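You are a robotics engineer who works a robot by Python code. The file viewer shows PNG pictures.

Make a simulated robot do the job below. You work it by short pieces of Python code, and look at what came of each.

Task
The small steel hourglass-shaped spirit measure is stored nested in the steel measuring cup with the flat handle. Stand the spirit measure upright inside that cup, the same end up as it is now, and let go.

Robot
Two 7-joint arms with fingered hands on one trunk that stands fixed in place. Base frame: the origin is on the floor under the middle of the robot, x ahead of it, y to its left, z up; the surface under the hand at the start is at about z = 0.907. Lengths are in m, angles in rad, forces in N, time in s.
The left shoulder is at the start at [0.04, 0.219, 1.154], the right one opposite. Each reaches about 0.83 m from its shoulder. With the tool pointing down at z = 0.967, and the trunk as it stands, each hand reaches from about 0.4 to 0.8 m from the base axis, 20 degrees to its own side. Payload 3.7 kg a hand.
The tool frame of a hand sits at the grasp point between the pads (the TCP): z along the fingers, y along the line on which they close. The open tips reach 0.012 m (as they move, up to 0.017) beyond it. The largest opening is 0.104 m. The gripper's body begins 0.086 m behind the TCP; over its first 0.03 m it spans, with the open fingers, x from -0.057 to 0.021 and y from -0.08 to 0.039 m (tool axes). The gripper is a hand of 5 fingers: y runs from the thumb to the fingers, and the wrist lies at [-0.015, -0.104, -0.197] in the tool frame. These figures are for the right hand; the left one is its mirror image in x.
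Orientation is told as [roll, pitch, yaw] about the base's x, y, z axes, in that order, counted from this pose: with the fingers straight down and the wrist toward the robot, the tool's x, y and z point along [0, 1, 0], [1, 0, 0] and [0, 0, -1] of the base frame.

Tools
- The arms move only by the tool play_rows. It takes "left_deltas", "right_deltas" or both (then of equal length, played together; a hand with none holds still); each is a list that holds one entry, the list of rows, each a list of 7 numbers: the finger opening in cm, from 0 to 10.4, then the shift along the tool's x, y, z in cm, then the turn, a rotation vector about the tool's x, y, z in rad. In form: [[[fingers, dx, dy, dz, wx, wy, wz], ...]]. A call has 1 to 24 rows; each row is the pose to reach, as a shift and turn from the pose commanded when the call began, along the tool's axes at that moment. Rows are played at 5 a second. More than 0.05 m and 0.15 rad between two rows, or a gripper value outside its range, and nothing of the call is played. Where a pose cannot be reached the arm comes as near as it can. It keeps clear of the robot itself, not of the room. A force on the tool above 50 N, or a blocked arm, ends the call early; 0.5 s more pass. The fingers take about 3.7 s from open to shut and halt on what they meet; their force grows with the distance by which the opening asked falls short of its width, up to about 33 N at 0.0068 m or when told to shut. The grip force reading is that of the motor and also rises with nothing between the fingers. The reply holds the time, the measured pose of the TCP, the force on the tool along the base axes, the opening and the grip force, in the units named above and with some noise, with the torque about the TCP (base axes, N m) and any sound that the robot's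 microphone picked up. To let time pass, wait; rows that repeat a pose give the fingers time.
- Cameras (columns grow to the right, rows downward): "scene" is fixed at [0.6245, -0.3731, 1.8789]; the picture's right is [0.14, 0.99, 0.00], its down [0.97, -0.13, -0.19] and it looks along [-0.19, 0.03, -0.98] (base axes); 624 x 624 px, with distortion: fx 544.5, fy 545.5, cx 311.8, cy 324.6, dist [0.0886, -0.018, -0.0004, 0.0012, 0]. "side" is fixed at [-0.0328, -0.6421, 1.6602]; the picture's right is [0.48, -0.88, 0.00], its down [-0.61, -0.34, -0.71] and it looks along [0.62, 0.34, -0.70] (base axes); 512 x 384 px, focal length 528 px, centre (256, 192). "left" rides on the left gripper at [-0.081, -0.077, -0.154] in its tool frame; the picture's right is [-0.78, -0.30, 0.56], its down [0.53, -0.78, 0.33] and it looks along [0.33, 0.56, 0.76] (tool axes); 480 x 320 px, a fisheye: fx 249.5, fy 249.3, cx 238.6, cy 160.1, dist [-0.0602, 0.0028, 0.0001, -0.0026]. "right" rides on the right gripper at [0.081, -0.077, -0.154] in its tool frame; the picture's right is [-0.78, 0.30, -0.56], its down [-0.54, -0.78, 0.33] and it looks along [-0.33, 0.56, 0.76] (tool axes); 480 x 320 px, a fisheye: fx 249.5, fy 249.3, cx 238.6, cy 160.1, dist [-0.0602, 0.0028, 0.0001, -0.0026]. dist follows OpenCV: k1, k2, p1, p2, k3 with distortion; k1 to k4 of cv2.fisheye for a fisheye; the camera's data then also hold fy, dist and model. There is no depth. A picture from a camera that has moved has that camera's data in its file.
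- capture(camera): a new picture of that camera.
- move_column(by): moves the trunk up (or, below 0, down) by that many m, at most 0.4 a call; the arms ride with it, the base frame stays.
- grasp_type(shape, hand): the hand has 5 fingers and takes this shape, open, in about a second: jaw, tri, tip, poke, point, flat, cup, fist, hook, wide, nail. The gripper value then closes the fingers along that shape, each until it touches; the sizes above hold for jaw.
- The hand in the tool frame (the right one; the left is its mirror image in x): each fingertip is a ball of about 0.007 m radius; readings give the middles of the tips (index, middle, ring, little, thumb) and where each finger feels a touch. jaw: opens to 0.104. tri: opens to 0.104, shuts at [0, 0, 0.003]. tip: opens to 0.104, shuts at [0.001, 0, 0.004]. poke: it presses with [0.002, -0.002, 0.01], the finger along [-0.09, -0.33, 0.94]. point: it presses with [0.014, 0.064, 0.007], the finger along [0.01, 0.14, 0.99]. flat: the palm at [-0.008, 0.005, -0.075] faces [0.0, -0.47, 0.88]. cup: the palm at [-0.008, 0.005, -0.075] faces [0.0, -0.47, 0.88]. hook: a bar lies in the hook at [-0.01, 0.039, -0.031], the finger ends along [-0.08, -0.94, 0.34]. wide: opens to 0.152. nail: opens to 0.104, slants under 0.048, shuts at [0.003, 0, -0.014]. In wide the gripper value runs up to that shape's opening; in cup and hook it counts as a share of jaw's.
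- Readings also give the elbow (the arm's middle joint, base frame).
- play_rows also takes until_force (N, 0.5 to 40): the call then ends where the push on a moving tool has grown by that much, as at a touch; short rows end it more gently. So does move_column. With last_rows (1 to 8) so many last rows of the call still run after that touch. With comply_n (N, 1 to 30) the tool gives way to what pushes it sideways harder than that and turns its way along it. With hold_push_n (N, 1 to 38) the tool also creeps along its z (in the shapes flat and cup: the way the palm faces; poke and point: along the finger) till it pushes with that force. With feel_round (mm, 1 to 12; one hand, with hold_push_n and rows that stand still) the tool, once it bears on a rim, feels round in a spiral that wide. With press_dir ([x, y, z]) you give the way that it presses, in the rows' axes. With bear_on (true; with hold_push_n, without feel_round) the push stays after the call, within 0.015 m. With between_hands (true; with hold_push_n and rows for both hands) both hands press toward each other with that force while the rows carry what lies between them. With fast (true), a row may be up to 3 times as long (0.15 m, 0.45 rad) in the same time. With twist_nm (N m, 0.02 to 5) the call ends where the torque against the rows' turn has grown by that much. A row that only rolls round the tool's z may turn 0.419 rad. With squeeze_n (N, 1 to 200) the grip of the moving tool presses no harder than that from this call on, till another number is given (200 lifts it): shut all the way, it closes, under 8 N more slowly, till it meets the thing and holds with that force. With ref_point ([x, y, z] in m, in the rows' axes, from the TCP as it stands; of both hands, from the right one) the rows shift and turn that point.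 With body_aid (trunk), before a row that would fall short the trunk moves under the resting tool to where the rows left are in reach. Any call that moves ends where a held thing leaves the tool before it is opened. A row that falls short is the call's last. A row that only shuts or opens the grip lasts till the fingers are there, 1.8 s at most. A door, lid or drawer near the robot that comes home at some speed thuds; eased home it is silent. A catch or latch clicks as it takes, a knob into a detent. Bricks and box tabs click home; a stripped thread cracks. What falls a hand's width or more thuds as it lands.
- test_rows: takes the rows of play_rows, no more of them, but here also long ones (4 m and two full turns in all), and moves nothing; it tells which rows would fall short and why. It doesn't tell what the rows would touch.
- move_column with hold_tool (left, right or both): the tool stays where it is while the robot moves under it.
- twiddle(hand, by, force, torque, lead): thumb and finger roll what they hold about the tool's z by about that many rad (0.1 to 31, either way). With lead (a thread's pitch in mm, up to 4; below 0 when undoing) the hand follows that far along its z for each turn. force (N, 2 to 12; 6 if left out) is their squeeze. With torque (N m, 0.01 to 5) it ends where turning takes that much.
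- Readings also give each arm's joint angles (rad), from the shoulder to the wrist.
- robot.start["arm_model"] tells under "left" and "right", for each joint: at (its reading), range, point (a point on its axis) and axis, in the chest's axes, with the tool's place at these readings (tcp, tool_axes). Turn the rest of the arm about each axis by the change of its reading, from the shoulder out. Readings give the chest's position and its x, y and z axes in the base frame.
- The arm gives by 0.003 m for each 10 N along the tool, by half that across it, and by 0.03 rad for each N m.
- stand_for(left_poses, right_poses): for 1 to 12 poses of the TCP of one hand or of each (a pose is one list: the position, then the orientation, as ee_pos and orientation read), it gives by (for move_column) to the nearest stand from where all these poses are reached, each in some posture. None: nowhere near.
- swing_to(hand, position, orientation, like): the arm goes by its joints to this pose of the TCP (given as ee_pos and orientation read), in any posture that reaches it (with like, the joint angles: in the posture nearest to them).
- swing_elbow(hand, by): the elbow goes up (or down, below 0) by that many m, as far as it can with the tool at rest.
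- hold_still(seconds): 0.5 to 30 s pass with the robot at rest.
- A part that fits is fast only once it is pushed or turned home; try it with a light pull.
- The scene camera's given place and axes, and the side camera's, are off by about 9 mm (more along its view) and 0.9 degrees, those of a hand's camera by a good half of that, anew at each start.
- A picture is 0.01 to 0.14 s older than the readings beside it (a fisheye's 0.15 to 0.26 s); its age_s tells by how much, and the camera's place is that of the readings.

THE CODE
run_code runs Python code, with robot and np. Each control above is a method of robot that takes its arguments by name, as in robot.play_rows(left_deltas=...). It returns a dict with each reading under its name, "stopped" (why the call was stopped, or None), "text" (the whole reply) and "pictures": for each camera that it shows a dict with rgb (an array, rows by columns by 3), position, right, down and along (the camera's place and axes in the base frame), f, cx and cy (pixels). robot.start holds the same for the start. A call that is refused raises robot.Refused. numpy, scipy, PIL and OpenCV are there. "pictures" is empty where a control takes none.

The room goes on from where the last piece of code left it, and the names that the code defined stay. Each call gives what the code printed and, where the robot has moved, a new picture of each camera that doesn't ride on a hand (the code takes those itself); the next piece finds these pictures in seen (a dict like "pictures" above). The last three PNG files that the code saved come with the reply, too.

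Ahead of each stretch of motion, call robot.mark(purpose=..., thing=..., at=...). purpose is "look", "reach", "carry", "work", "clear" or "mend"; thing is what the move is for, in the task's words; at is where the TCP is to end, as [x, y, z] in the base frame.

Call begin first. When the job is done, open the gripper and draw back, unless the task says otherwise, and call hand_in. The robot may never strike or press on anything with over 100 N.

Request:
begin()

```text
The code runs in /workdir/runs/start0.
clock: 0.0
left_ee_pos: [0.4242, -0.0335, 1.1867]
left_orientation: [0.002, 0.0, 0.0]
left_contact_force: [-0.1, -0.2, 0.3]
left_ft_torque: [-0.03, -0.01, -0.01]
left_grip_width: 0.1035
left_grasp_force: 0.0
left_shape: jaw
left_fingertips: [[-0.0062, 0.0586, 0.0028], [0.0107, 0.0588, 0.0038], [0.0277, 0.0601, -0.0003], [0.0424, 0.0574, -0.0192], [-0.0002, -0.0586, 0.0026]]
left_joint angles: [2.292, 0.232, -1.606, 1.702, 1.641, -1.543, 1.468]
left_elbow: [0.2749, 0.2714, 1.3577]
right_ee_pos: [0.2725, -0.3899, 1.201]
right_orientation: [-0.001, -0.001, -0.002]
right_contact_force: [0.2, -0.6, -0.4]
right_ft_torque: [0.0, 0.0, 0.0]
right_grip_width: 0.1037
right_grasp_force: 0.1
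right_shape: jaw
right_fingertips: [[0.0055, 0.0577, 0.0034], [-0.01, 0.0583, 0.004], [-0.0284, 0.0593, -0.0002], [-0.0427, 0.0567, -0.0193], [-0.0002, -0.0585, 0.0028]]
right_joint angles: [0.88, 1.527, 0.241, 2.124, 1.794, -1.995, 0.602]
right_elbow: [0.0568, -0.5361, 1.164]
trunk travel left (down, up): [-0.391, 0.08]
chest position: [0.0022, -0.0029, 1.154]
chest axes: [[1.0, 0.0, -0.0009], [0.0, 1.0, 0.002], [0.0009, -0.002, 1.0]]
at 0 s; pictures: scene, side
```

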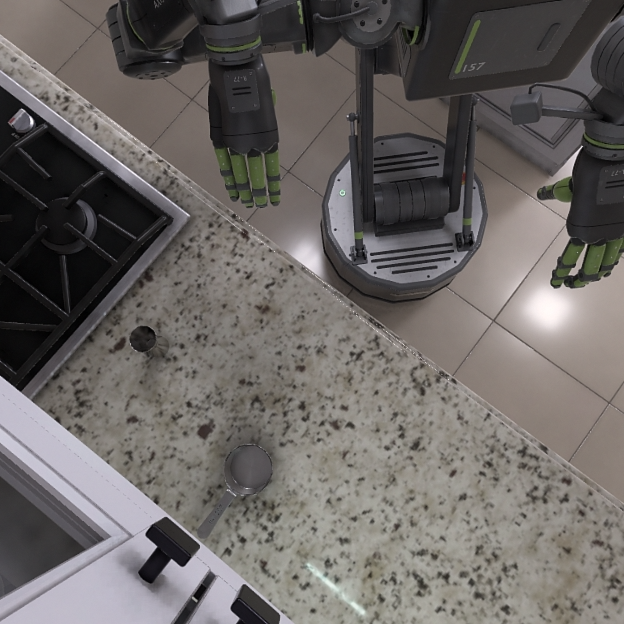

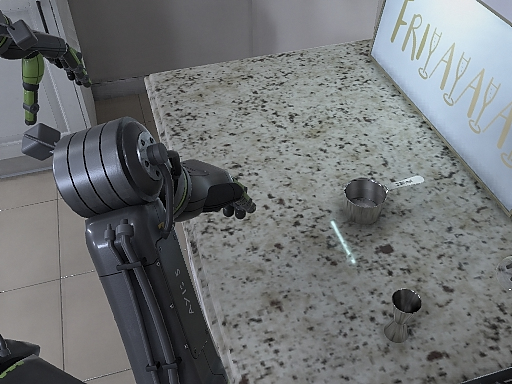

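```python
import numpy as np, cv2
from PIL import Image
P=robot.start['pictures']
print(robot.start.keys())
for k,p in P.items():
    print(k,{a:b for a,b in p.items() if a!='rgb'})
def crop(p,box,s,name):
    im=Image.fromarray(p['rgb'].astype(np.uint8)).crop(box)
    im=im.resize((im.width*s,im.height*s),Image.BICUBIC); im.save(name)
crop(P['scene'],(110,305,190,385),10,'a.png')
crop(P['side'],(365,275,445,355),10,'b.png')
crop(P['side'],(330,160,430,240),10,'c.png')
print(robot.start['arm_model'])
```

```text
dict_keys(['stopped', 'text', 'clock', 'left_ee_pos', 'left_orientation', 'left_contact_force', 'left_ft_torque', 'left_grip_width', 'left_grasp_force', 'left_shape', 'left_fingertips', 'left_joint angles', 'left_elbow', 'right_ee_pos', 'right_orientation', 'right_contact_force', 'right_ft_torque', 'right_grip_width', 'right_grasp_force', 'right_shape', 'right_fingertips', 'right_joint angles', 'right_elbow', 'trunk travel left (down, up)', 'chest position', 'chest axes', 'pictures', 'arm_model'])
scene {'position': array([ 0.6245, -0.3731,  1.8789]), 'right': array([0.1365, 0.9906, 0.    ]), 'down': array([ 0.9717, -0.1339, -0.1946]), 'along': array([-0.1928,  0.0266, -0.9809]), 'f': 544.5, 'cx': 311.8, 'cy': 324.6, 'fy': 545.5, 'dist': array([ 0.0886, -0.018 , -0.0004,  0.0012,  0.    ]), 'model': 'radial', 'age_s': 0.076}
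right {'position': array([ 0.1973, -0.3083,  1.3542]), 'right': array([ 0.2949, -0.7767,  0.5566]), 'down': array([-0.7774, -0.5337, -0.3329]), 'along': array([ 0.5556, -0.3345, -0.7612]), 'f': 249.5, 'cx': 238.6, 'cy': 160.1, 'fy': 249.3, 'dist': array([-0.0602,  0.0028,  0.0001, -0.0026]), 'model': 'fisheye', 'age_s': 0.219}
left {'position': array([ 0.3492, -0.1148,  1.3419]), 'right': array([-0.2955, -0.7749, -0.5587]), 'down': array([-0.7771,  0.5351, -0.3311]), 'along': array([ 0.5556,  0.3363, -0.7604]), 'f': 249.5, 'cx': 238.6, 'cy': 160.1, 'fy': 249.3, 'dist': array([-0.0602,  0.0028,  0.0001, -0.0026]), 'model': 'fisheye', 'age_s': 0.186}
side {'position': array([-0.0328, -0.6421,  1.6602]), 'right': array([ 0.4812, -0.8766,  0.    ]), 'down': array([-0.6147, -0.3374, -0.7129]), 'along': array([ 0.625 ,  0.343 , -0.7013]), 'f': 527.5, 'cx': 256.0, 'cy': 192.0, 'age_s': 0.033}
{'left': {'at': [2.29162, 0.23195, -1.60605, 1.70239, 1.64078, -1.54287, 1.46869], 'range': [[-1.15192, 2.96706], [-0.40143, 2.56563], [-2.56563, 2.56563], [0.03491, 2.51327], [-2.86234, 2.86234], [-2.00713, 2.00713], [-3.00197, 3.00197]], 'point': [[0.039, 0.1529, 0.0003], [0.039, 0.2214, 0.0002], [0.1086, 0.2434, 0.0613], [0.2747, 0.2753, 0.2065], [0.2989, 0.1842, 0.2235], [0.3185, -0.0137, 0.2319], [0.3516, -0.0139, 0.188]], 'axis': [[0.0, -1.0, 0.002], [-0.6606, 0.0015, 0.7507], [-0.7306, -0.2312, -0.6425], [0.6542, 0.0328, -0.7557], [-0.0982, 0.9943, -0.0419], [-0.7939, -0.1037, -0.5992], [-0.6026, 0.0021, 0.798]], 'slides': [False, False, False, False, False, False, False], 'tcp': [0.4231, -0.0293, 0.0348], 'tool_axes': [[-0.0001, 1.0, -0.0027], [1.0, 0.0001, 0.001], [0.001, -0.0027, -1.0]]}, 'right': {'at': [0.87895, 1.52769, 0.24016, 2.12459, 1.79472, -1.99439, 0.60144], 'range': [[-1.15192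, 2.96706], [-0.40143, 2.56563], [-2.56563, 2.56563], [0.03491, 2.51327], [-2.86234, 2.86234], [-2.00713, 2.00713], [-3.00197, 3.00197]], 'point': [[0.039, -0.1483, 0.0009], [0.039, -0.2168, 0.0011], [0.0422, -0.3119, -0.0014], [0.0583, -0.5339, 0.011], [0.0965, -0.5024, 0.093], [0.1669, -0.3993, 0.248], [0.2, -0.3995, 0.2041]], 'axis': [[0.0, -1.0, 0.002], [-0.6374, -0.0015, -0.7706], [0.0332, -0.9991, -0.0255], [-0.8993, -0.041, 0.4353], [0.3533, 0.5183, 0.7788], [0.4508, -0.8238, 0.3437], [0.6021, -0.0036, -0.7984]], 'slides': [False, False, False, False, False, False, False], 'tcp': [0.2714, -0.3851, 0.0508], 'tool_axes': [[0.0012, 1.0, -0.0036], [1.0, -0.0012, 0.0003], [0.0003, -0.0036, -1.0]]}}
at 0 s; pictures: a.png, b.png, c.png
```

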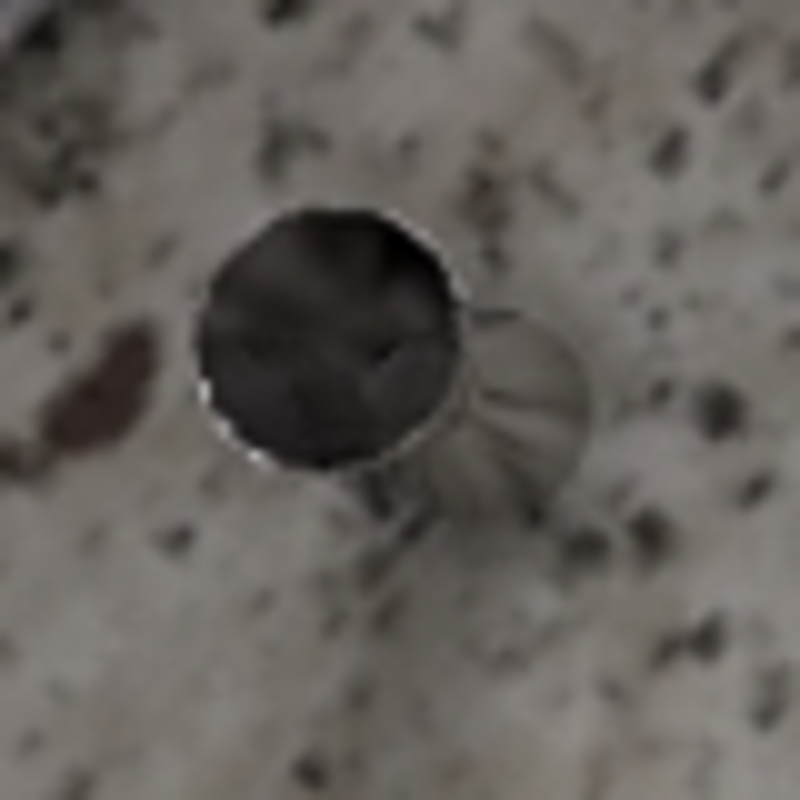

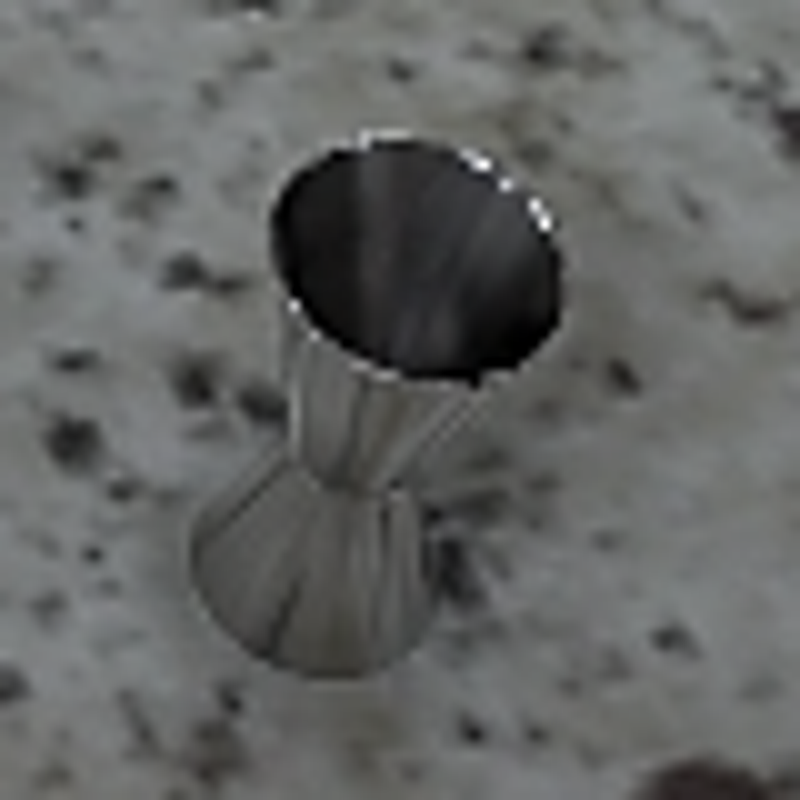

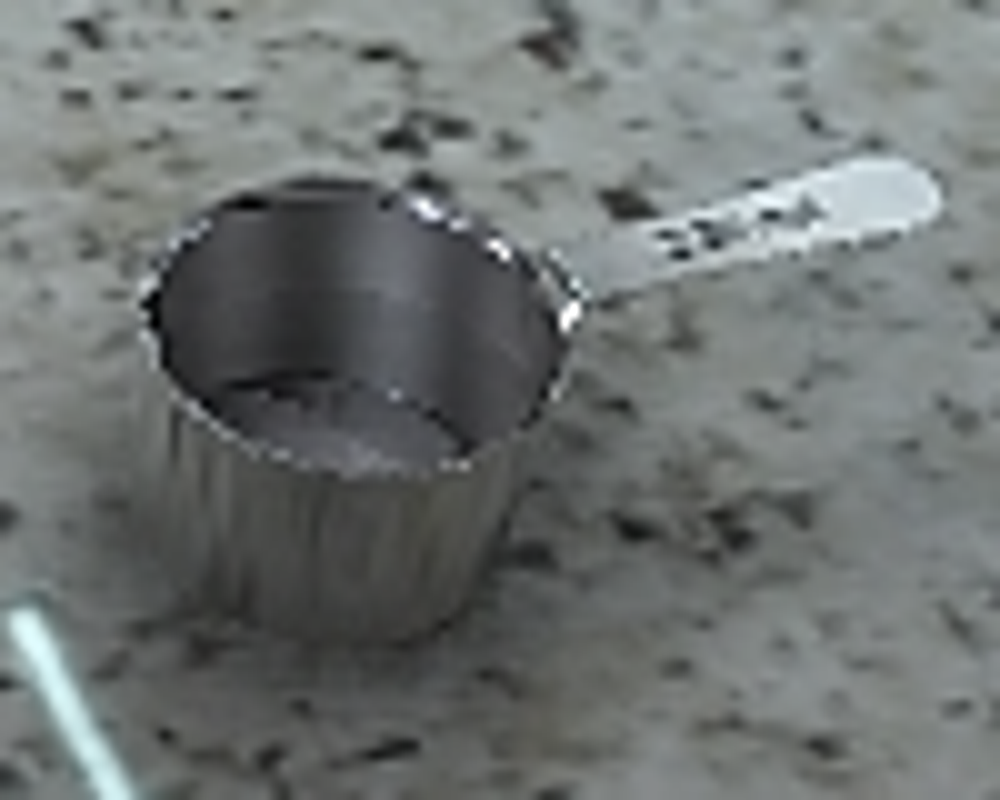

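```python
def ray(p,u,v):
    K=np.array([[p['f'],0,p['cx']],[0,p.get('fy',p['f']),p['cy']],[0,0,1.]])
    pt=np.array([[[u,v]]],float)
    if p.get('model')=='fisheye': xy=cv2.fisheye.undistortPoints(pt,K,np.array(p['dist'],float))[0,0]
    elif p.get('model')=='radial': xy=cv2.undistortPoints(pt,K,np.array(p['dist'],float))[0,0]
    else: xy=np.array([(u-p['cx'])/p['f'],(v-p['cy'])/p['f']])
    d=xy[0]*p['right']+xy[1]*p['down']+p['along']
    return np.array(p['position']),d/np.linalg.norm(d)
def proj(p,X):
    X=np.atleast_2d(X)-p['position']
    c=np.stack([X@p['right'],X@p['down'],X@p['along']],1)
    K=np.array([[p['f'],0,p['cx']],[0,p.get('fy',p['f']),p['cy']],[0,0,1.]])
    if p.get('model')=='fisheye': return cv2.fisheye.projectPoints(c[:,None,:],np.zeros(3),np.zeros(3),K,np.array(p['dist'],float))[0][:,0]
    return cv2.projectPoints(c,np.zeros(3),np.zeros(3),K,np.array(p.get('dist',np.zeros(5)),float))[0][:,0]
def onz(p,u,v,z):
    o,d=ray(p,u,v); return o+d*(z-o[2])/d[2]
def tri(*rs):
    A=np.zeros((3,3));b=np.zeros(3)
    for o,d in rs:
        M=np.eye(3)-np.outer(d,d);A+=M;b+=M@o
    X=np.linalg.solve(A,b)
    return X,[np.linalg.norm(np.cross(X-o,d)) for o,d in rs]
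sc,sd=P['scene'],P['side']
print('jig top',tri(ray(sc,110+32.9-.5,305+33.8-.5),ray(sd,365+41.8-.5,275+25.8-.5)))
print('jig bot',tri(ray(sc,110+48-.5,305+42-.5),ray(sd,365+31.5-.5,275+57-.5)))
print('jig bot z',onz(sc,110+48-.5,305+42-.5,.907),onz(sd,365+31.5-.5,275+57-.5,.907))
print('cup top',tri(ray(sc,248,469),ray(sd,330+36-.5,160+32.5-.5)))
print('spot',tri(ray(sc,204,431),ray(sd,387,249)))
print('spot',tri(ray(sc,110+10.3-.5,305+39-.5),ray(sd,435,356)))
crop(sc,(185,430,295,545),8,'a.png')
crop(P['right'],(0,0,480,320),2,'b.png')
crop(P['left'],(0,0,480,320),2,'c.png')
```

```text
jig top (array([ 0.44268351, -0.62124186,  1.02448142]), [np.float64(0.003122167410213027), np.float64(0.003122167410213175)])
jig bot (array([ 0.44287252, -0.62149526,  0.94051738]), [np.float64(0.003792637032489691), np.float64(0.003792637032489777)])
jig bot z [ 0.43530961 -0.62651455  0.907     ] [ 0.46673591 -0.62422225  0.907     ]
cup top (array([ 0.66621002, -0.48371725,  0.98256166]), [np.float64(0.0030726737683931886), np.float64(0.0030726737683929813)])
spot (array([ 0.59662124, -0.55632891,  0.93592103]), [np.float64(0.003385044353588469), np.float64(0.0033850443535886877)])
spot (array([ 0.42926199, -0.68430328,  0.94323913]), [np.float64(0.00414762216853187), np.float64(0.00414762216853201)])
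at 0 s; pictures: a.png, b.png, c.png
```

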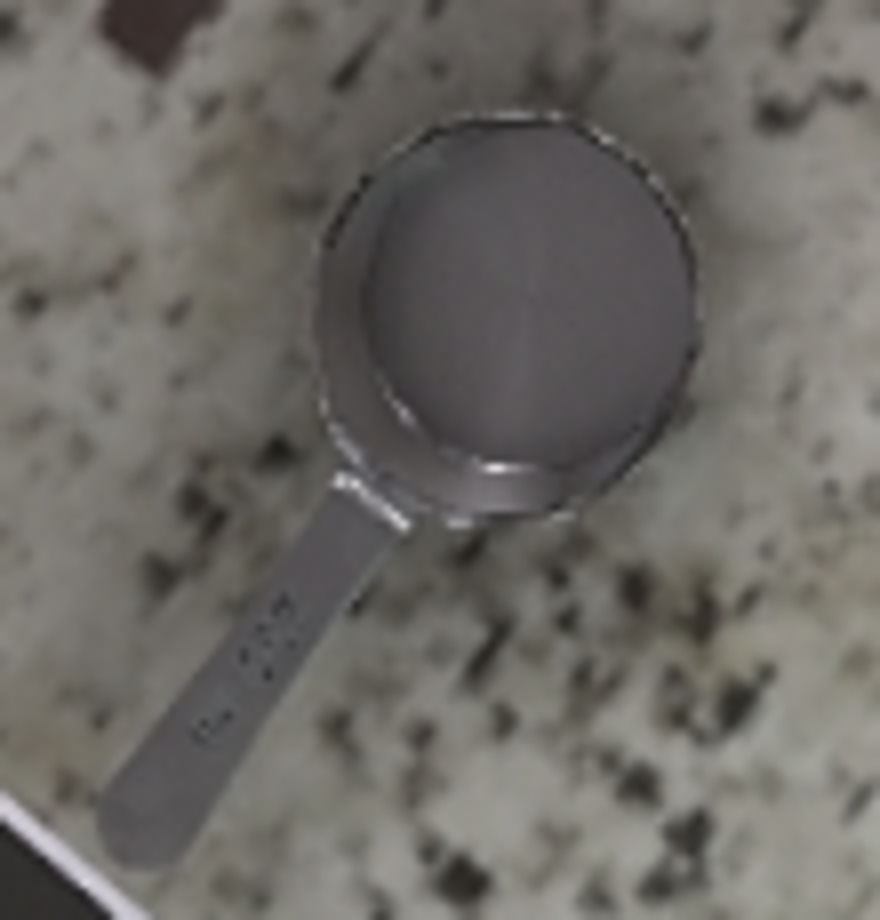

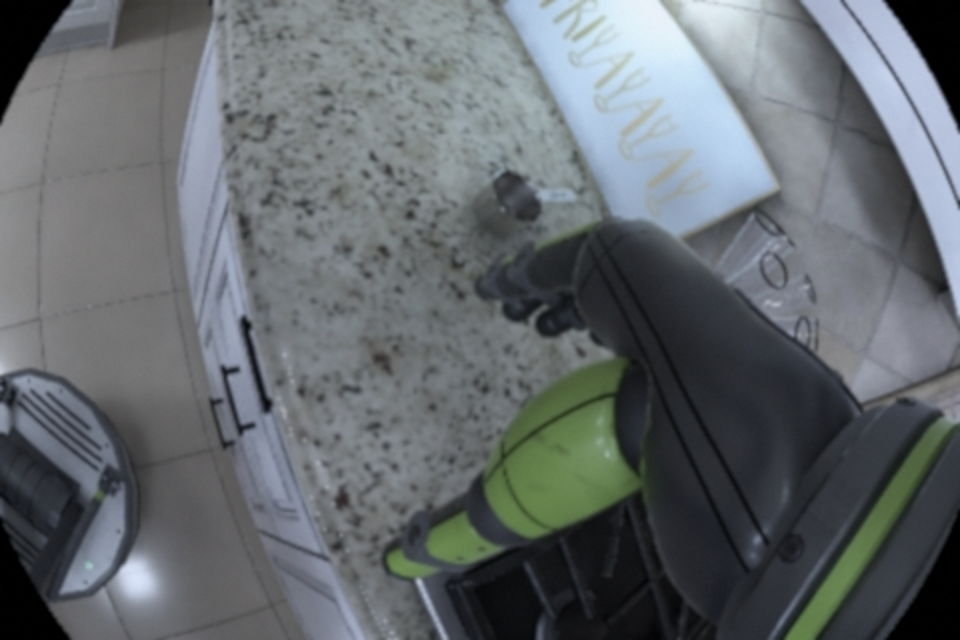

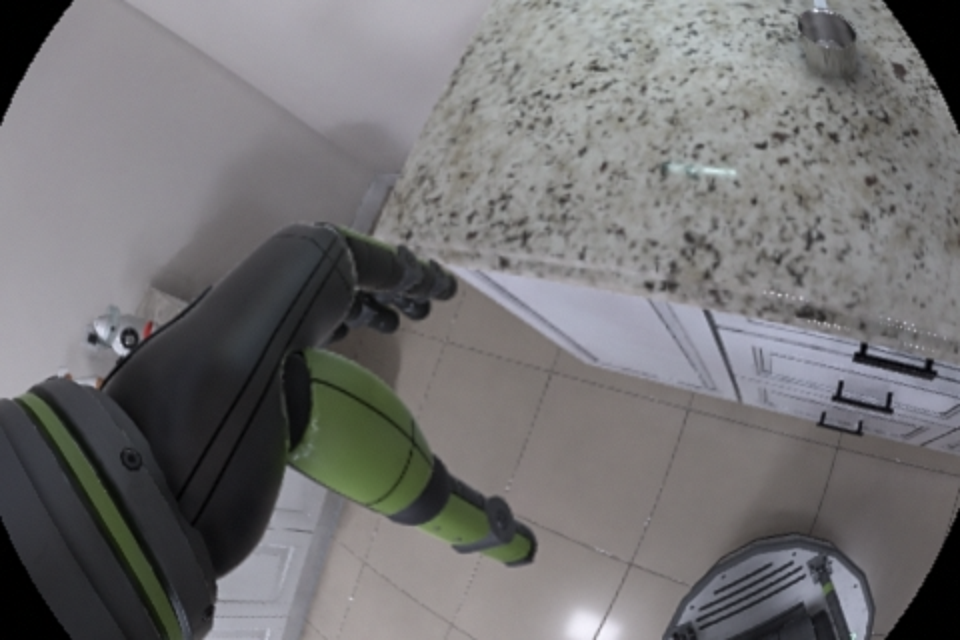

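```python
def avgcap(c,n=6):
    ps=[robot.capture(camera=c)['pictures'][c] for _ in range(n)]
    p=dict(ps[0]); p['rgb']=np.mean([q['rgb'] for q in ps],0)
    for k in ('position','right','down','along'): p[k]=np.mean([q[k] for q in ps],0)
    return p
C0={c:avgcap(c) for c in ('scene','side','left','right')}
def rect(p,z=.907,x0=.15,x1=1.15,y0=-.95,y1=.35,res=.0015):
    xs=np.arange(x0,x1,res);ys=np.arange(y0,y1,res)
    X,Y=np.meshgrid(xs,ys,indexing='ij')
    W=np.stack([X.ravel(),Y.ravel(),np.full(X.size,z)],1)
    uv=proj(p,W); 
    bad=((W-p['position'])@p['along'])<0.05
    uv[bad]=-100
    uv=uv.reshape(X.shape+(2,)).astype(np.float32)
    return cv2.remap(p['rgb'].astype(np.float32),uv[...,0],uv[...,1],cv2.INTER_CUBIC).clip(0,255).astype(np.uint8),uv
R0={c:rect(p) for c,p in C0.items()}
Image.fromarray(np.vstack([np.hstack([R0['scene'][0],R0['side'][0]]),np.hstack([R0['left'][0],R0['right'][0]])])).save('a.png')
```

```text
at 0 s; pictures: a.png
```

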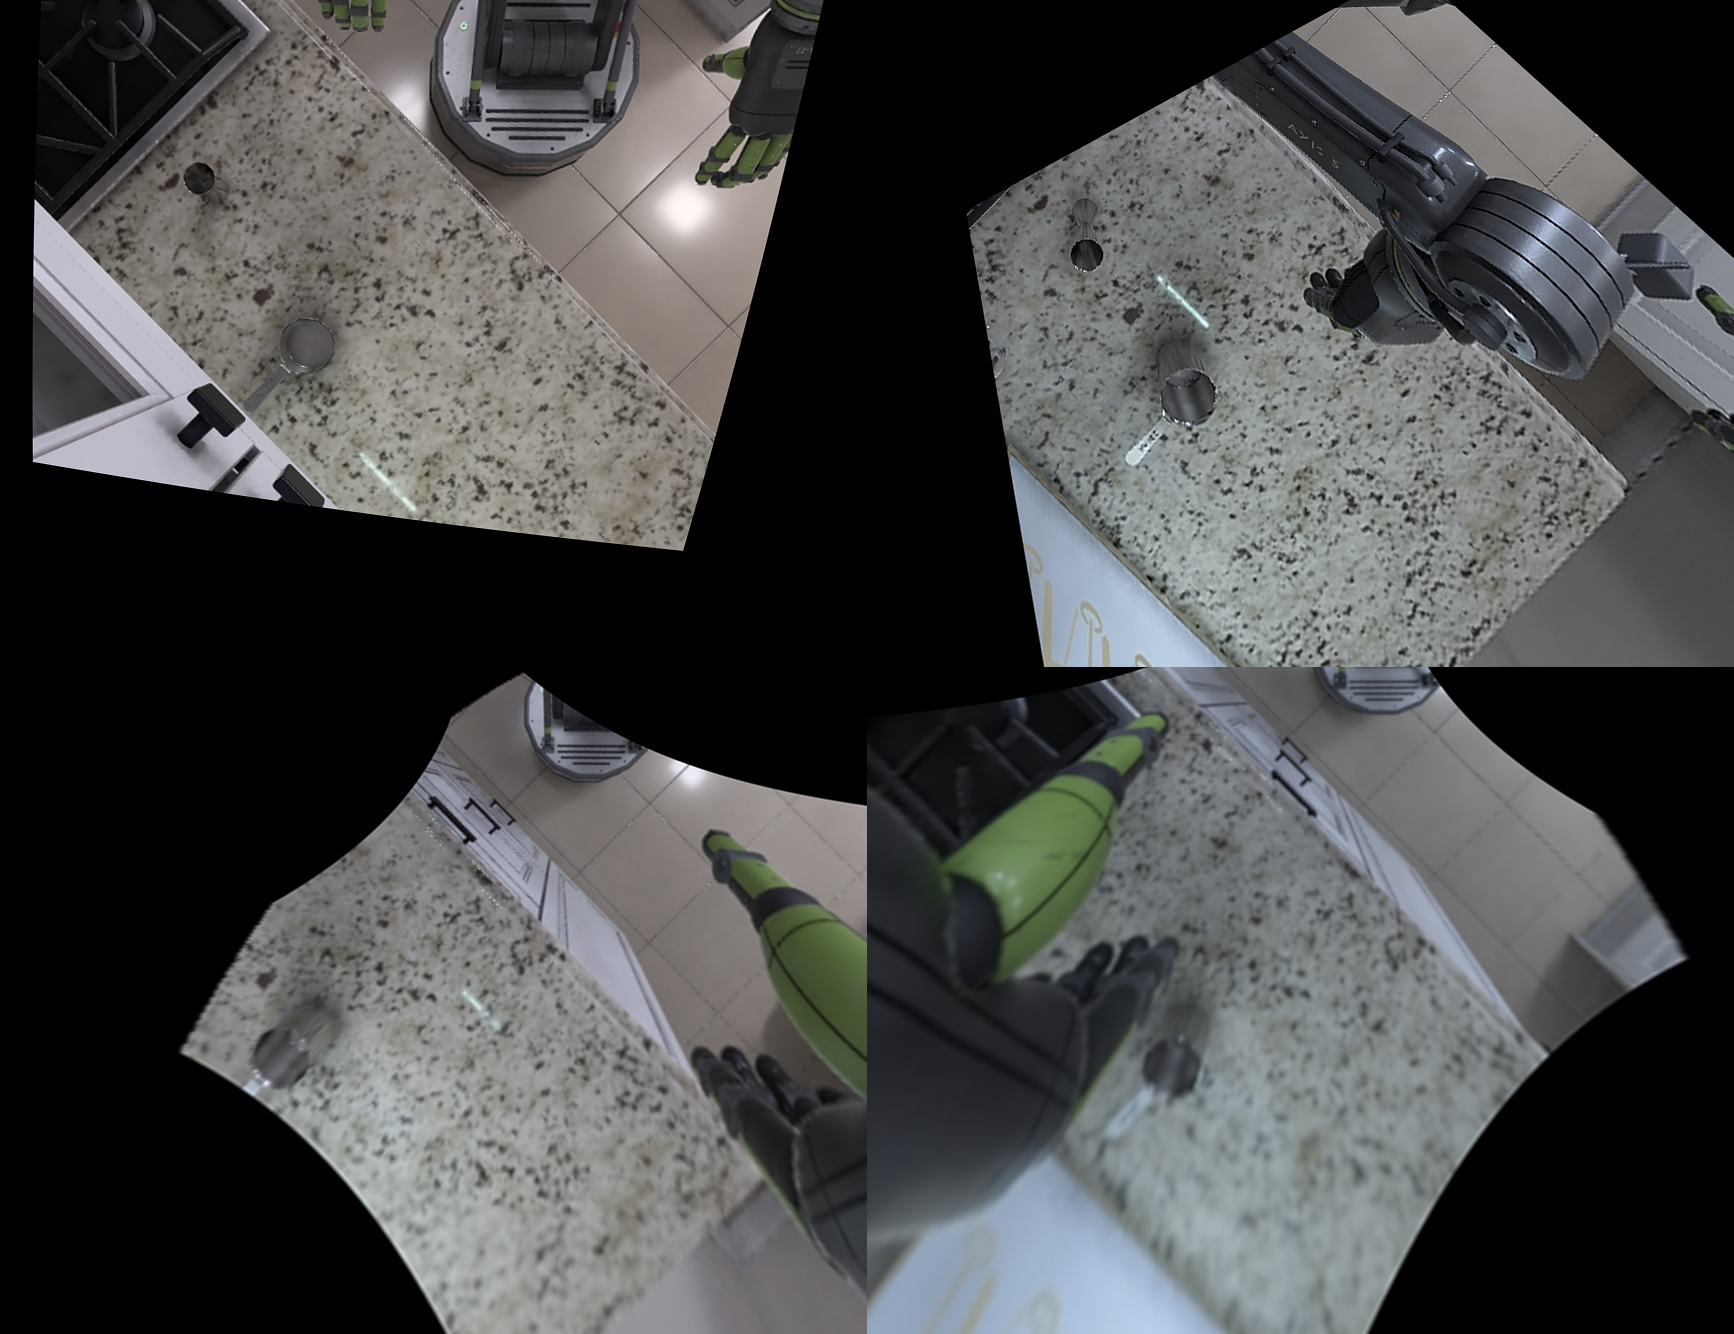

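```python
from scipy.optimize import least_squares
from scipy.spatial.transform import Rotation as Rot
def prep(im,s=1.2):
    g=cv2.cvtColor(im,cv2.COLOR_RGB2GRAY).astype(np.float32)
    return cv2.GaussianBlur(g,(0,0),s)-cv2.GaussianBlur(g,(0,0),8)
def samp(uv,i,j): return np.array([cv2.getRectSubPix(np.ascontiguousarray(uv[...,k]),(1,1),(float(j),float(i)))[0,0] for k in (0,1)])
def match(Ra,Rb,h=20,S=36,step=20,thr=.65,sa=1.5,sb=1.2):
    A=prep(Ra[0],sa);B=prep(Rb[0],sb);out=[];rr=[]
    for i in range(h+S,A.shape[0]-h-S,step):
        for j in range(h+S,A.shape[1]-h-S,step):
            t=A[i-h:i+h+1,j-h:j+h+1]
            if t.std()<3 or Ra[0][i-h:i+h+1,j-h:j+h+1].max(2).min()==0: continue
            w=B[i-h-S:i+h+S+1,j-h-S:j+h+S+1]
            if w.std()<1: continue
            r=cv2.matchTemplate(w,t,cv2.TM_CCOEFF_NORMED)
            _,m,_,(x,y)=cv2.minMaxLoc(r)
            if m<thr or x in(0,2*S) or y in (0,2*S): continue
            dx=.5*(r[y,x-1]-r[y,x+1])/(r[y,x-1]-2*r[y,x]+r[y,x+1]-1e-9);dy=.5*(r[y-1,x]-r[y+1,x])/(r[y-1,x]-2*r[y,x]+r[y+1,x]-1e-9)
            i2,j2=i+y+dy-S,j+x+dx-S
            out.append(np.r_[Ra[1][i,j],samp(Rb[1],i2,j2)]);rr.append([j,i,j2,i2])
    out=np.array(out);rr=np.array(rr,np.float32)
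    H,m=cv2.findHomography(rr[:,:2],rr[:,2:],cv2.RANSAC,1.5)
    print(len(out),m.sum())
    return out[m.ravel()>0]
M={c:match(R0['scene'],R0[c],sa=s) for c,s in (('side',1.4),('left',1.8),('right',2.2))}
def rays(p,uv):
    K=np.array([[p['f'],0,p['cx']],[0,p.get('fy',p['f']),p['cy']],[0,0,1.]])
    pt=np.array(uv,float).reshape(-1,1,2)
    if p.get('model')=='fisheye': xy=cv2.fisheye.undistortPoints(pt,K,np.array(p['dist'],float))[:,0]
    else: xy=cv2.undistortPoints(pt,K,np.array(p.get('dist',np.zeros(5)),float))[:,0]
    return xy[:,:1]*p['right']+xy[:,1:]*p['down']+p['along']
def adj(p,d):
    q=dict(p);A=np.stack([p['right'],p['down'],p['along']],1)
    U,_,V=np.linalg.svd(A);A=U@V
    q['position']=p['position']+A@d[:3]
    A2=A@Rot.from_rotvec(d[3:]).as_matrix()
    q['right'],q['down'],q['along']=A2.T
    return q
names=['scene','side','left','right']
sig={'scene':[.005,.005,.008]+[.009]*3,'side':[.005,.005,.008]+[.009]*3,'left':[.003]*3+[.005]*3,'right':[.003]*3+[.005]*3}
def res(x,zs):
    cs={c:adj(C0[c],x[6*i:6*i+6]) for i,c in enumerate(names)}
    z=x[24];r=[]
    for c,m in M.items():
        d=rays(cs['scene'],m[:,:2]);o=cs['scene']['position']
        W=o+d*((z-o[2])/d[:,2:])
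        r.append(((proj(cs[c],W)-m[:,2:])/.4).ravel())
    for i,c in enumerate(names): r.append(x[6*i:6*i+6]/sig[c])
    r.append([(z-.907)/zs])
    return np.concatenate(r)
for zs in (1,.004):
    s=least_squares(res,np.r_[np.zeros(24),.907],args=(zs,),x_scale=.01)
    print(np.round(s.x[:24].reshape(4,6),4),s.x[24],np.sqrt(np.mean(s.fun[:-25]**2))*.4, np.sqrt(np.linalg.inv(s.jac.T@s.jac)[24,24]))
    CA={c:adj(C0[c],s.x[6*i:6*i+6]) for i,c in enumerate(names)}
    sc,sd=CA['scene'],CA['side']
    print('jig top',tri(ray(sc,110+32.9-.5,305+33.8-.5),ray(sd,365+41.8-.5,275+25.8-.5)))
    print('jig bot',tri(ray(sc,110+48-.5,305+42-.5),ray(sd,365+31.5-.5,275+57-.5)))
    print('cup top',tri(ray(sc,185+508/8-.5,430+318/8-.5),ray(sd,330+36-.5,160+32.5-.5)))
```

```text
343 280
331 242
296 242
[[ 0.0048  0.007   0.0047 -0.0117 -0.0017 -0.0077]
 [-0.004   0.0004 -0.007   0.0004  0.001   0.0118]
 [ 0.0012  0.0034 -0.0027 -0.0033  0.0068 -0.0055]
 [ 0.0029 -0.0015  0.0024 -0.0098  0.0096 -0.0034]] 0.9109651537674225 0.11784656579204333 0.0041061534982648725
jig top (array([ 0.45671877, -0.62219002,  0.9992564 ]), [np.float64(1.1289617558129474e-07), np.float64(1.1289617531066001e-07)])
jig bot (array([ 0.45719997, -0.62255491,  0.91103031]), [np.float64(6.235718855380374e-05), np.float64(6.235718855393554e-05)])
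cup top (array([ 0.68453922, -0.48080735,  0.9618799 ]), [np.float64(0.0009104154757489873), np.float64(0.0009104154757490499)])
[[ 0.0047  0.0078  0.0033 -0.0118 -0.0017 -0.0076]
 [-0.0035  0.0011 -0.0084  0.0004  0.0011  0.0119]
 [ 0.0011  0.0037 -0.0019 -0.0033  0.0068 -0.0055]
 [ 0.0026 -0.001   0.0027 -0.0099  0.0096 -0.0034]] 0.9089300693735243 0.11784884263465399 0.002865445610880168
jig top (array([ 0.45724361, -0.62333003,  0.99751839]), [np.float64(2.630844950050866e-06), np.float64(2.6308449498707153e-06)])
jig bot (array([ 0.45773014, -0.62369788,  0.90899567]), [np.float64(6.186545692659804e-05), np.float64(6.186545692649568e-05)])
cup top (array([ 0.6858214 , -0.48149085,  0.96001707]), [np.float64(0.0009143050988509218), np.float64(0.000914305098851147)])
at 0 s; pictures: none, as the robot has not moved
```

```python
XA=s.x.copy()
R00=np.array([[0,1,0],[1,0,0],[0,0,-1.]]).T
def ori2R(o): return Rot.from_euler('xyz',o).as_matrix()@R00
def R2ori(R): return Rot.from_matrix(R@R00.T).as_euler('xyz')
def circ(c,r,n=48):
    a=np.linspace(0,2*np.pi,n,endpoint=False);return np.array(c)+r*np.stack([np.cos(a),np.sin(a),0*a],1)
def ov(p,box,s,sets,name=None):
    im=np.array(Image.fromarray(p['rgb'].clip(0,255).astype(np.uint8)).crop(box).resize(((box[2]-box[0])*s,(box[3]-box[1])*s),Image.BICUBIC))
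    for X in sets:
        for u,v in proj(p,X):
            cv2.circle(im,(int(round((u-box[0]+.5)*s-.5)),int(round((v-box[1]+.5)*s-.5))),2,(255,0,0),-1)
    if name: Image.fromarray(im).save(name)
    return im
J=np.array([.4575,-.6235]);Cc=np.array([.686,-.4815])
js=[circ([*J,.9975],.0215),circ([*J,.909],.0205),circ([*J,.946],.0095,24)]
cs_=[circ([*Cc,.961],.039),circ([*Cc,.910],.034)]
Image.fromarray(np.hstack([ov(sc,(110,305,190,385),10,js),ov(sd,(365,275,445,355),10,js)])).save('a.png')
Image.fromarray(np.hstack([ov(sc,(210,430,290,510),8,cs_),ov(sd,(330,160,410,240),8,cs_),ov(CA['right'],(215,60,295,140),8,cs_)])).save('b.png')
st=robot.start
tips=[np.array(st[h+'_ee_pos'])+np.array(st[h+'_fingertips'])@ori2R(st[h+'_orientation']).T for h in('left','right')]
Image.fromarray(np.vstack([np.hstack([ov(sc,(205,140,305,220),6,tips),ov(sc,(524,215,624,295),6,tips),ov(sd,(180,160,280,240),6,tips)]),np.hstack([ov(sd,(0,50,100,130),6,tips),ov(CA['right'],(220,100,320,180),6,tips),ov(CA['right'],(170,230,270,310),6,tips)])])).save('c.png')
```

```text
at 0 s; pictures: a.png, b.png, c.png
```

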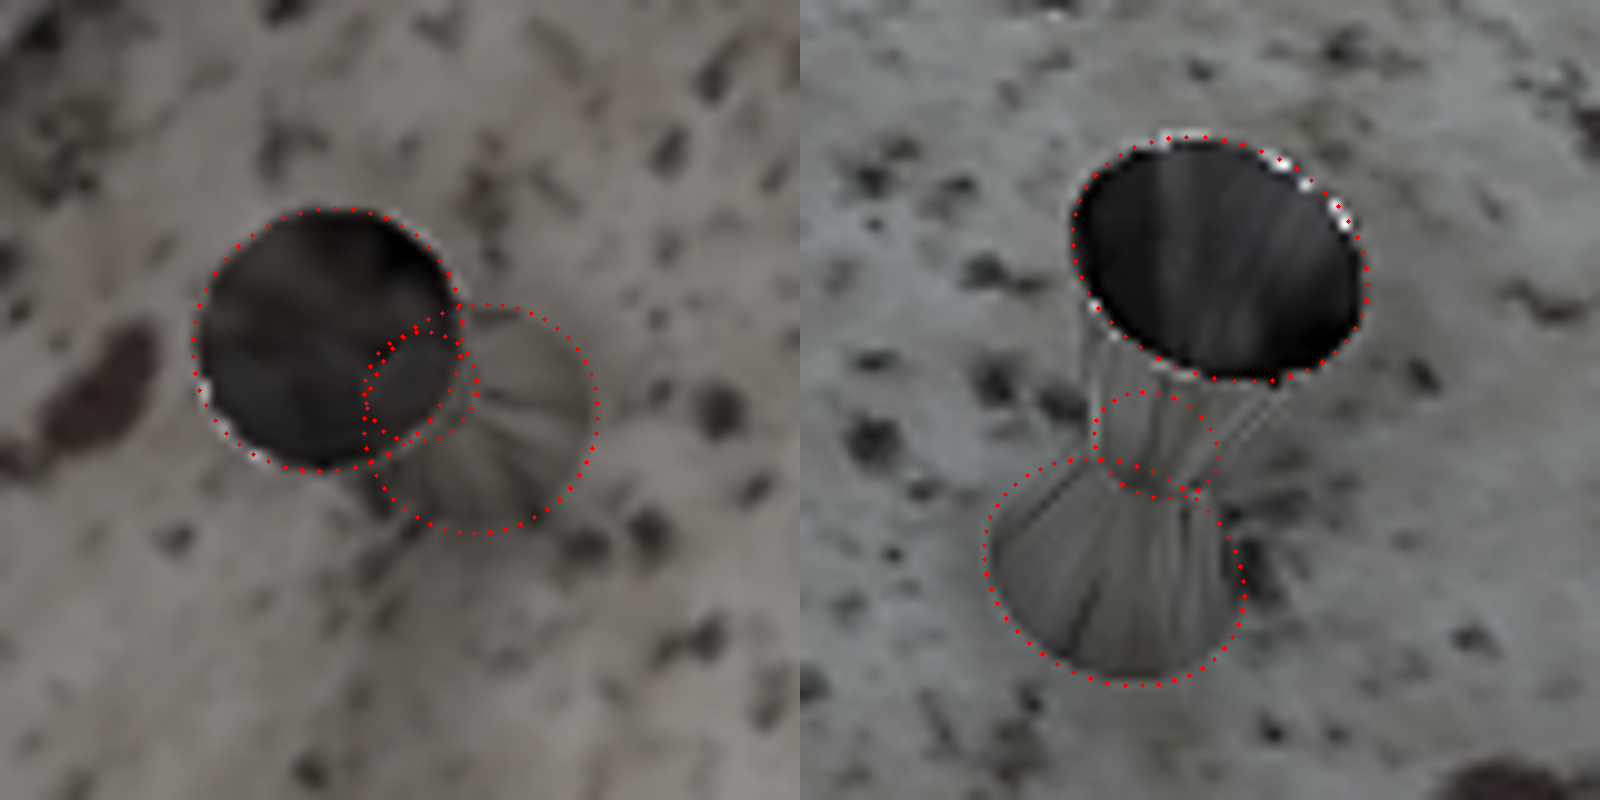

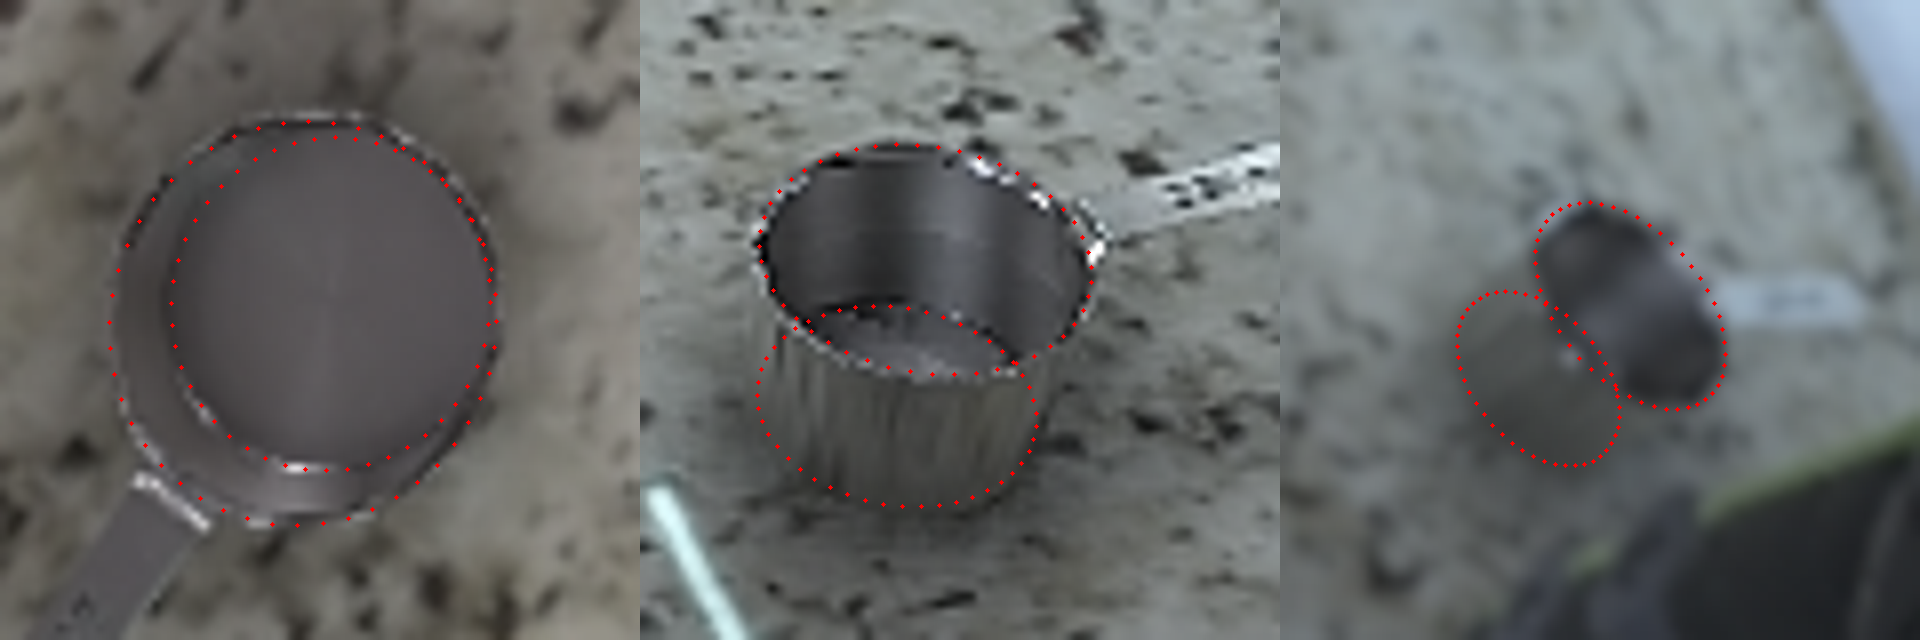

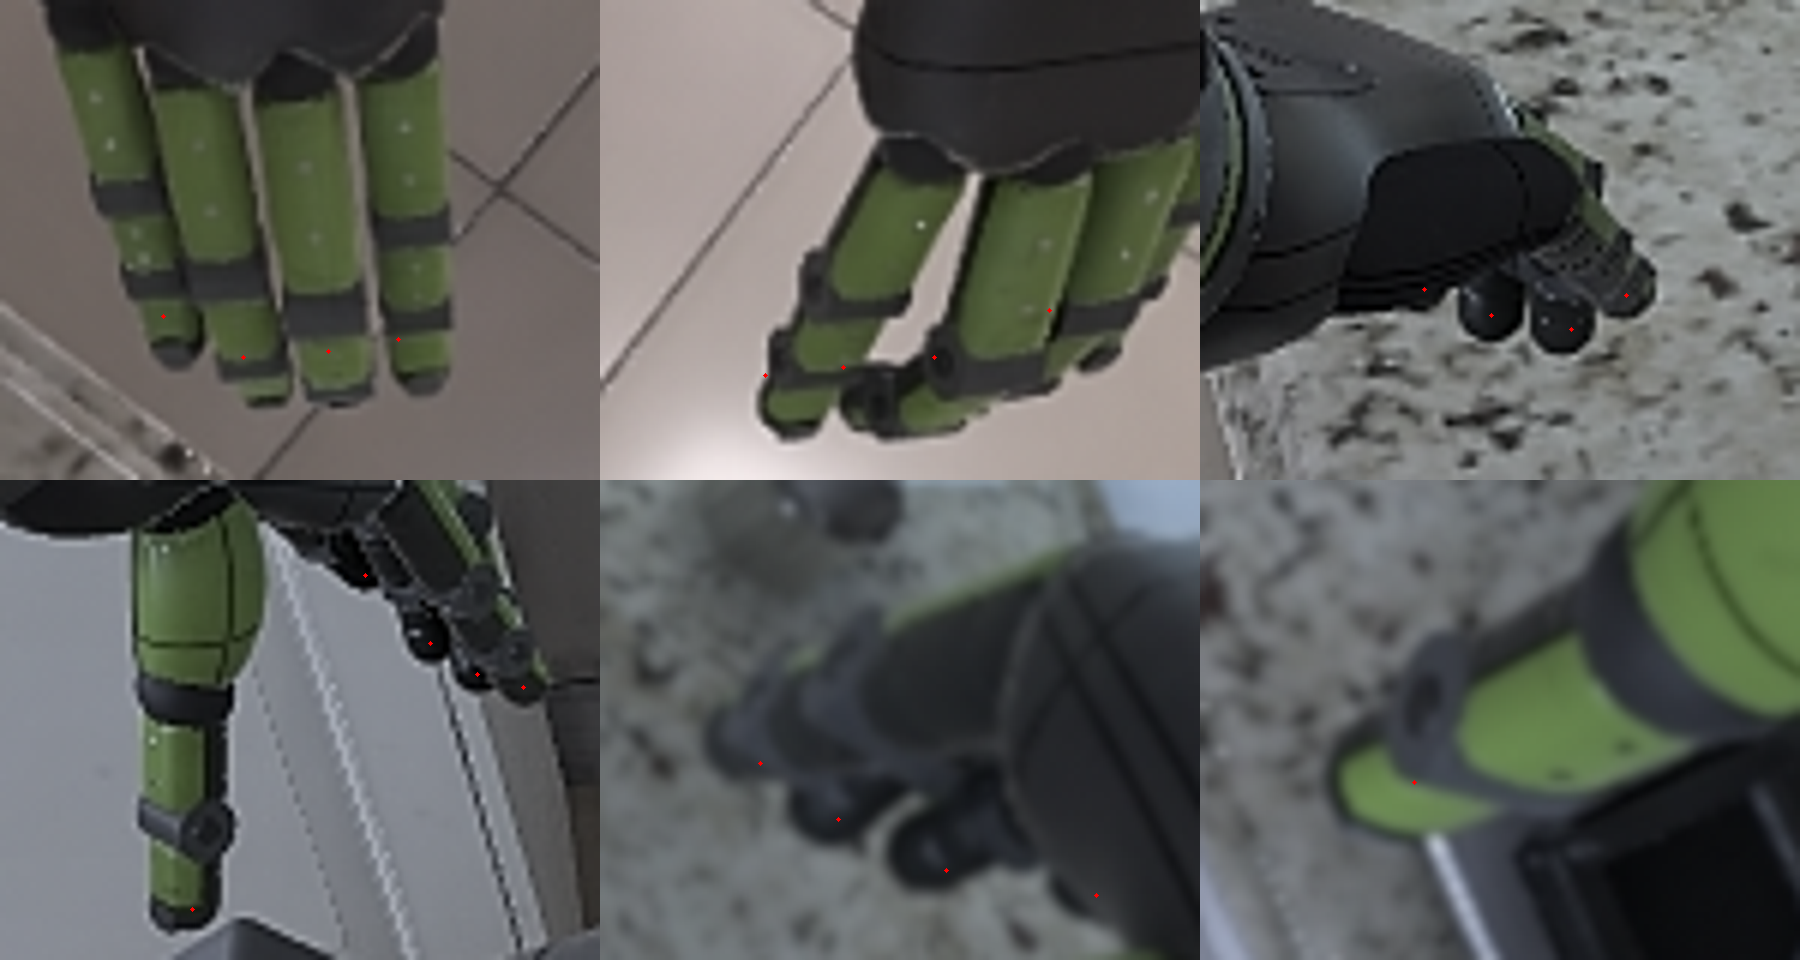

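```python
TL,TR=tips
FT=[('scene',TR[0],(205+420/6,140+367/6)),('scene',TR[3],(205+177/6,140+341/6)),('scene',TL[0],(524+190/6,215+405/6)),
('side',TR[1],(180+362/6,160+324/6)),('side',TR[2],(180+290/6,160+314/6)),('side',TR[0],(180+428/6,160+291/6)),
('side',TL[4],(183/6,50+423/6)),('side',TL[0],(523/6,50+205/6)),('side',TL[2],(428/6,50+160/6)),
('right',TR[0],(220+145/6,100+262/6)),('right',TR[1],(220+232/6,100+325/6)),('right',TR[2],(220+332/6,100+370/6)),('right',TR[4],(170+190/6,230+298/6))]
def res2(x):
    cs={c:adj(C0[c],x[6*i:6*i+6]) for i,c in enumerate(names)}
    r=[res(x,.004)]
    for c,X,uv in FT: r.append((proj(cs[c],X)[0]-(np.array(uv)-.5))/(2.5 if c=='right' else 1.5))
    return np.concatenate(r)
s=least_squares(res2,XA,x_scale=.01);XA=s.x.copy()
print(np.round(s.x[:24].reshape(4,6),4),s.x[24],np.round(s.fun[-26:],1))
CA={c:adj(C0[c],s.x[6*i:6*i+6]) for i,c in enumerate(names)};sc,sd=CA['scene'],CA['side']
def things():
    jt=tri(ray(sc,110+32.9-.5,305+33.8-.5),ray(sd,365+41.8-.5,275+25.8-.5))[0]
    jb=tri(ray(sc,110+48-.5,305+42-.5),ray(sd,365+31.5-.5,275+57-.5))[0]
    ct=tri(ray(sc,185+508/8-.5,430+318/8-.5),ray(sd,330+36-.5,160+32.5-.5))[0]
    return jt,jb,ct
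jt,jb,ct=things();print(jt,jb,ct)
# wall cabinet's lower front edge
for z in (1.3,1.37,1.45):
    E=np.array([onz(sc,0,378,z),onz(sc,290,620,z)]);print(z,E.round(3),proj(CA['right'],np.linspace(E[0],E[1],3)).round())
def rows_to(p0,R0_,poses):
    return [[float(g),*(100*R0_.T@(np.array(p)-p0)).tolist(),*Rot.from_matrix(R0_.T@R).as_rotvec().tolist()] for g,p,R in poses]
p0=np.array(st['right_ee_pos']);Rc=ori2R(st['right_orientation'])
for y1,y2 in ((-.6,-.35),(-.45,-.3),(-.35,-.35),(-.75,-.4)):
    Ra,Rb=ori2R([0,0,y1]),ori2R([0,0,y2])
    r=robot.test_rows(right_deltas=[rows_to(p0,Rc,[(7.5,[*jt[:2],1.04],Ra),(7.5,[*jt[:2],.98],Ra),(7.5,[*jt[:2],1.06],Ra),(7.5,[*ct[:2],1.06],Rb),(7.5,[*ct[:2],.98],Rb),(7.5,[*ct[:2],1.08],Rb)])])
    print(y1,y2,r['text'])
```

```text
[[ 0.003   0.0003  0.012  -0.0104 -0.0003 -0.0039]
 [-0.0108  0.0018 -0.0036  0.0006  0.0044  0.0142]
 [ 0.0035  0.0054 -0.0067 -0.0012  0.0084 -0.0024]
 [ 0.0021  0.0004 -0.0005 -0.0122  0.01   -0.0003]] 0.9175695072080035 [ -2.6   0.5  -2.    1.   -0.6   0.3  -5.2  -1.1  11.9   1.5 -20.   -0.4
   1.9   0.4   0.9  -0.1   1.    0.    1.1   0.6   0.5   0.1   0.9   0.4
   2.1  -1.3]
[ 0.44878545 -0.61820422  1.00460457] [ 0.44918922 -0.61854208  0.91761623] [ 0.67417649 -0.4795215   0.96782134]
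1.3 [[ 0.53  -0.677  1.3  ]
 [ 0.795 -0.414  1.3  ]] [[425. 134.]
 [383.  48.]
 [337. -15.]]
1.37 [[ 0.542 -0.639  1.37 ]
 [ 0.774 -0.408  1.37 ]] [[446. 103.]
 [403.  25.]
 [357. -31.]]
1.45 [[ 0.555 -0.596  1.45 ]
 [ 0.749 -0.402  1.45 ]] [[467.  64.]
 [425.  -2.]
 [381. -47.]]
-0.6 -0.35 every row is in reach
right fingertips at the last pose, as now bent (base frame): [[0.731, -0.492, 1.078], [0.726, -0.508, 1.077], [0.72, -0.524, 1.081], [0.713, -0.538, 1.1], [0.619, -0.458, 1.08]]
-0.45 -0.3 every row is in reach
right fingertips at the last pose, as now bent (base frame): [[0.731, -0.489, 1.078], [0.727, -0.506, 1.077], [0.722, -0.522, 1.081], [0.716, -0.536, 1.1], [0.618, -0.46, 1.08]]
-0.35 -0.35 every row is in reach
right fingertips at the last pose, as now bent (base frame): [[0.731, -0.492, 1.078], [0.726, -0.508, 1.077], [0.72, -0.524, 1.081], [0.713, -0.538, 1.1], [0.619, -0.458, 1.08]]
-0.75 -0.4 every row is in reach
right fingertips at the last pose, as now bent (base frame): [[0.73, -0.495, 1.078], [0.724, -0.511, 1.077], [0.718, -0.526, 1.081], [0.71, -0.54, 1.1], [0.62, -0.455, 1.08]]
at 0 s; pictures: scene, side
```

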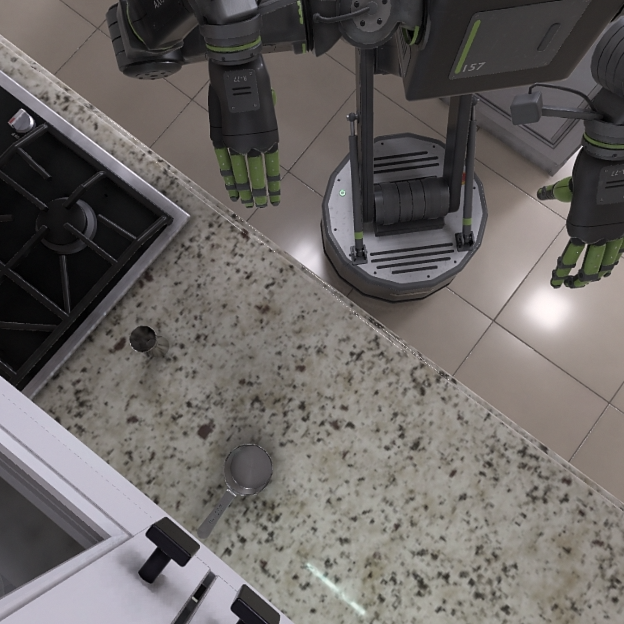

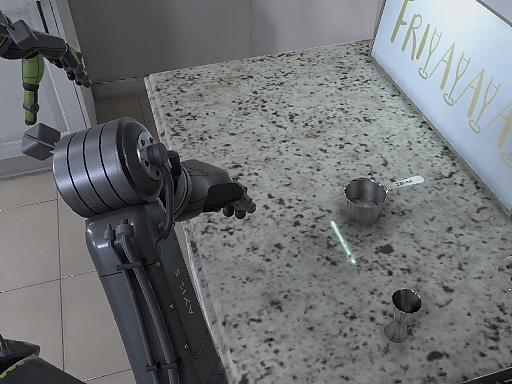

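```python
FT[3]=('side',TR[2],FT[3][2]);FT[4]=('side',TR[1],FT[4][2]);FT[5]=('side',TR[3],FT[5][2])
s=least_squares(res2,XA,x_scale=.01);XA=s.x.copy()
print(np.round(s.x[:24].reshape(4,6),4),s.x[24],np.round(s.fun[-26:],1))
CA={c:adj(C0[c],s.x[6*i:6*i+6]) for i,c in enumerate(names)};sc,sd=CA['scene'],CA['side']
jt,jb,ct=things();print(jt,jb,ct)
```

```text
[[ 0.0017  0.0034  0.0073 -0.012  -0.0017 -0.0076]
 [-0.0033  0.0021 -0.0075  0.0004  0.001   0.0119]
 [ 0.0045  0.0034 -0.0059 -0.0032  0.007  -0.0055]
 [ 0.0047  0.0015  0.0017 -0.0099  0.0097 -0.0034]] 0.9134767770894067 [-1.  -1.3 -0.2 -0.9 -0.3 -1.2  1.   0.  -0.  -0.4 -0.3 -0.   0.8  0.2
 -0.2 -0.2  0.1 -0.   0.   0.3 -0.6 -0.2 -0.   0.3  0.4 -1.2]
[ 0.45335301 -0.6236287   1.00139141] [ 0.45384795 -0.62399525  0.91354279] [ 0.68014625 -0.48291416  0.96417137]
at 0 s; pictures: none, as the robot has not moved
```

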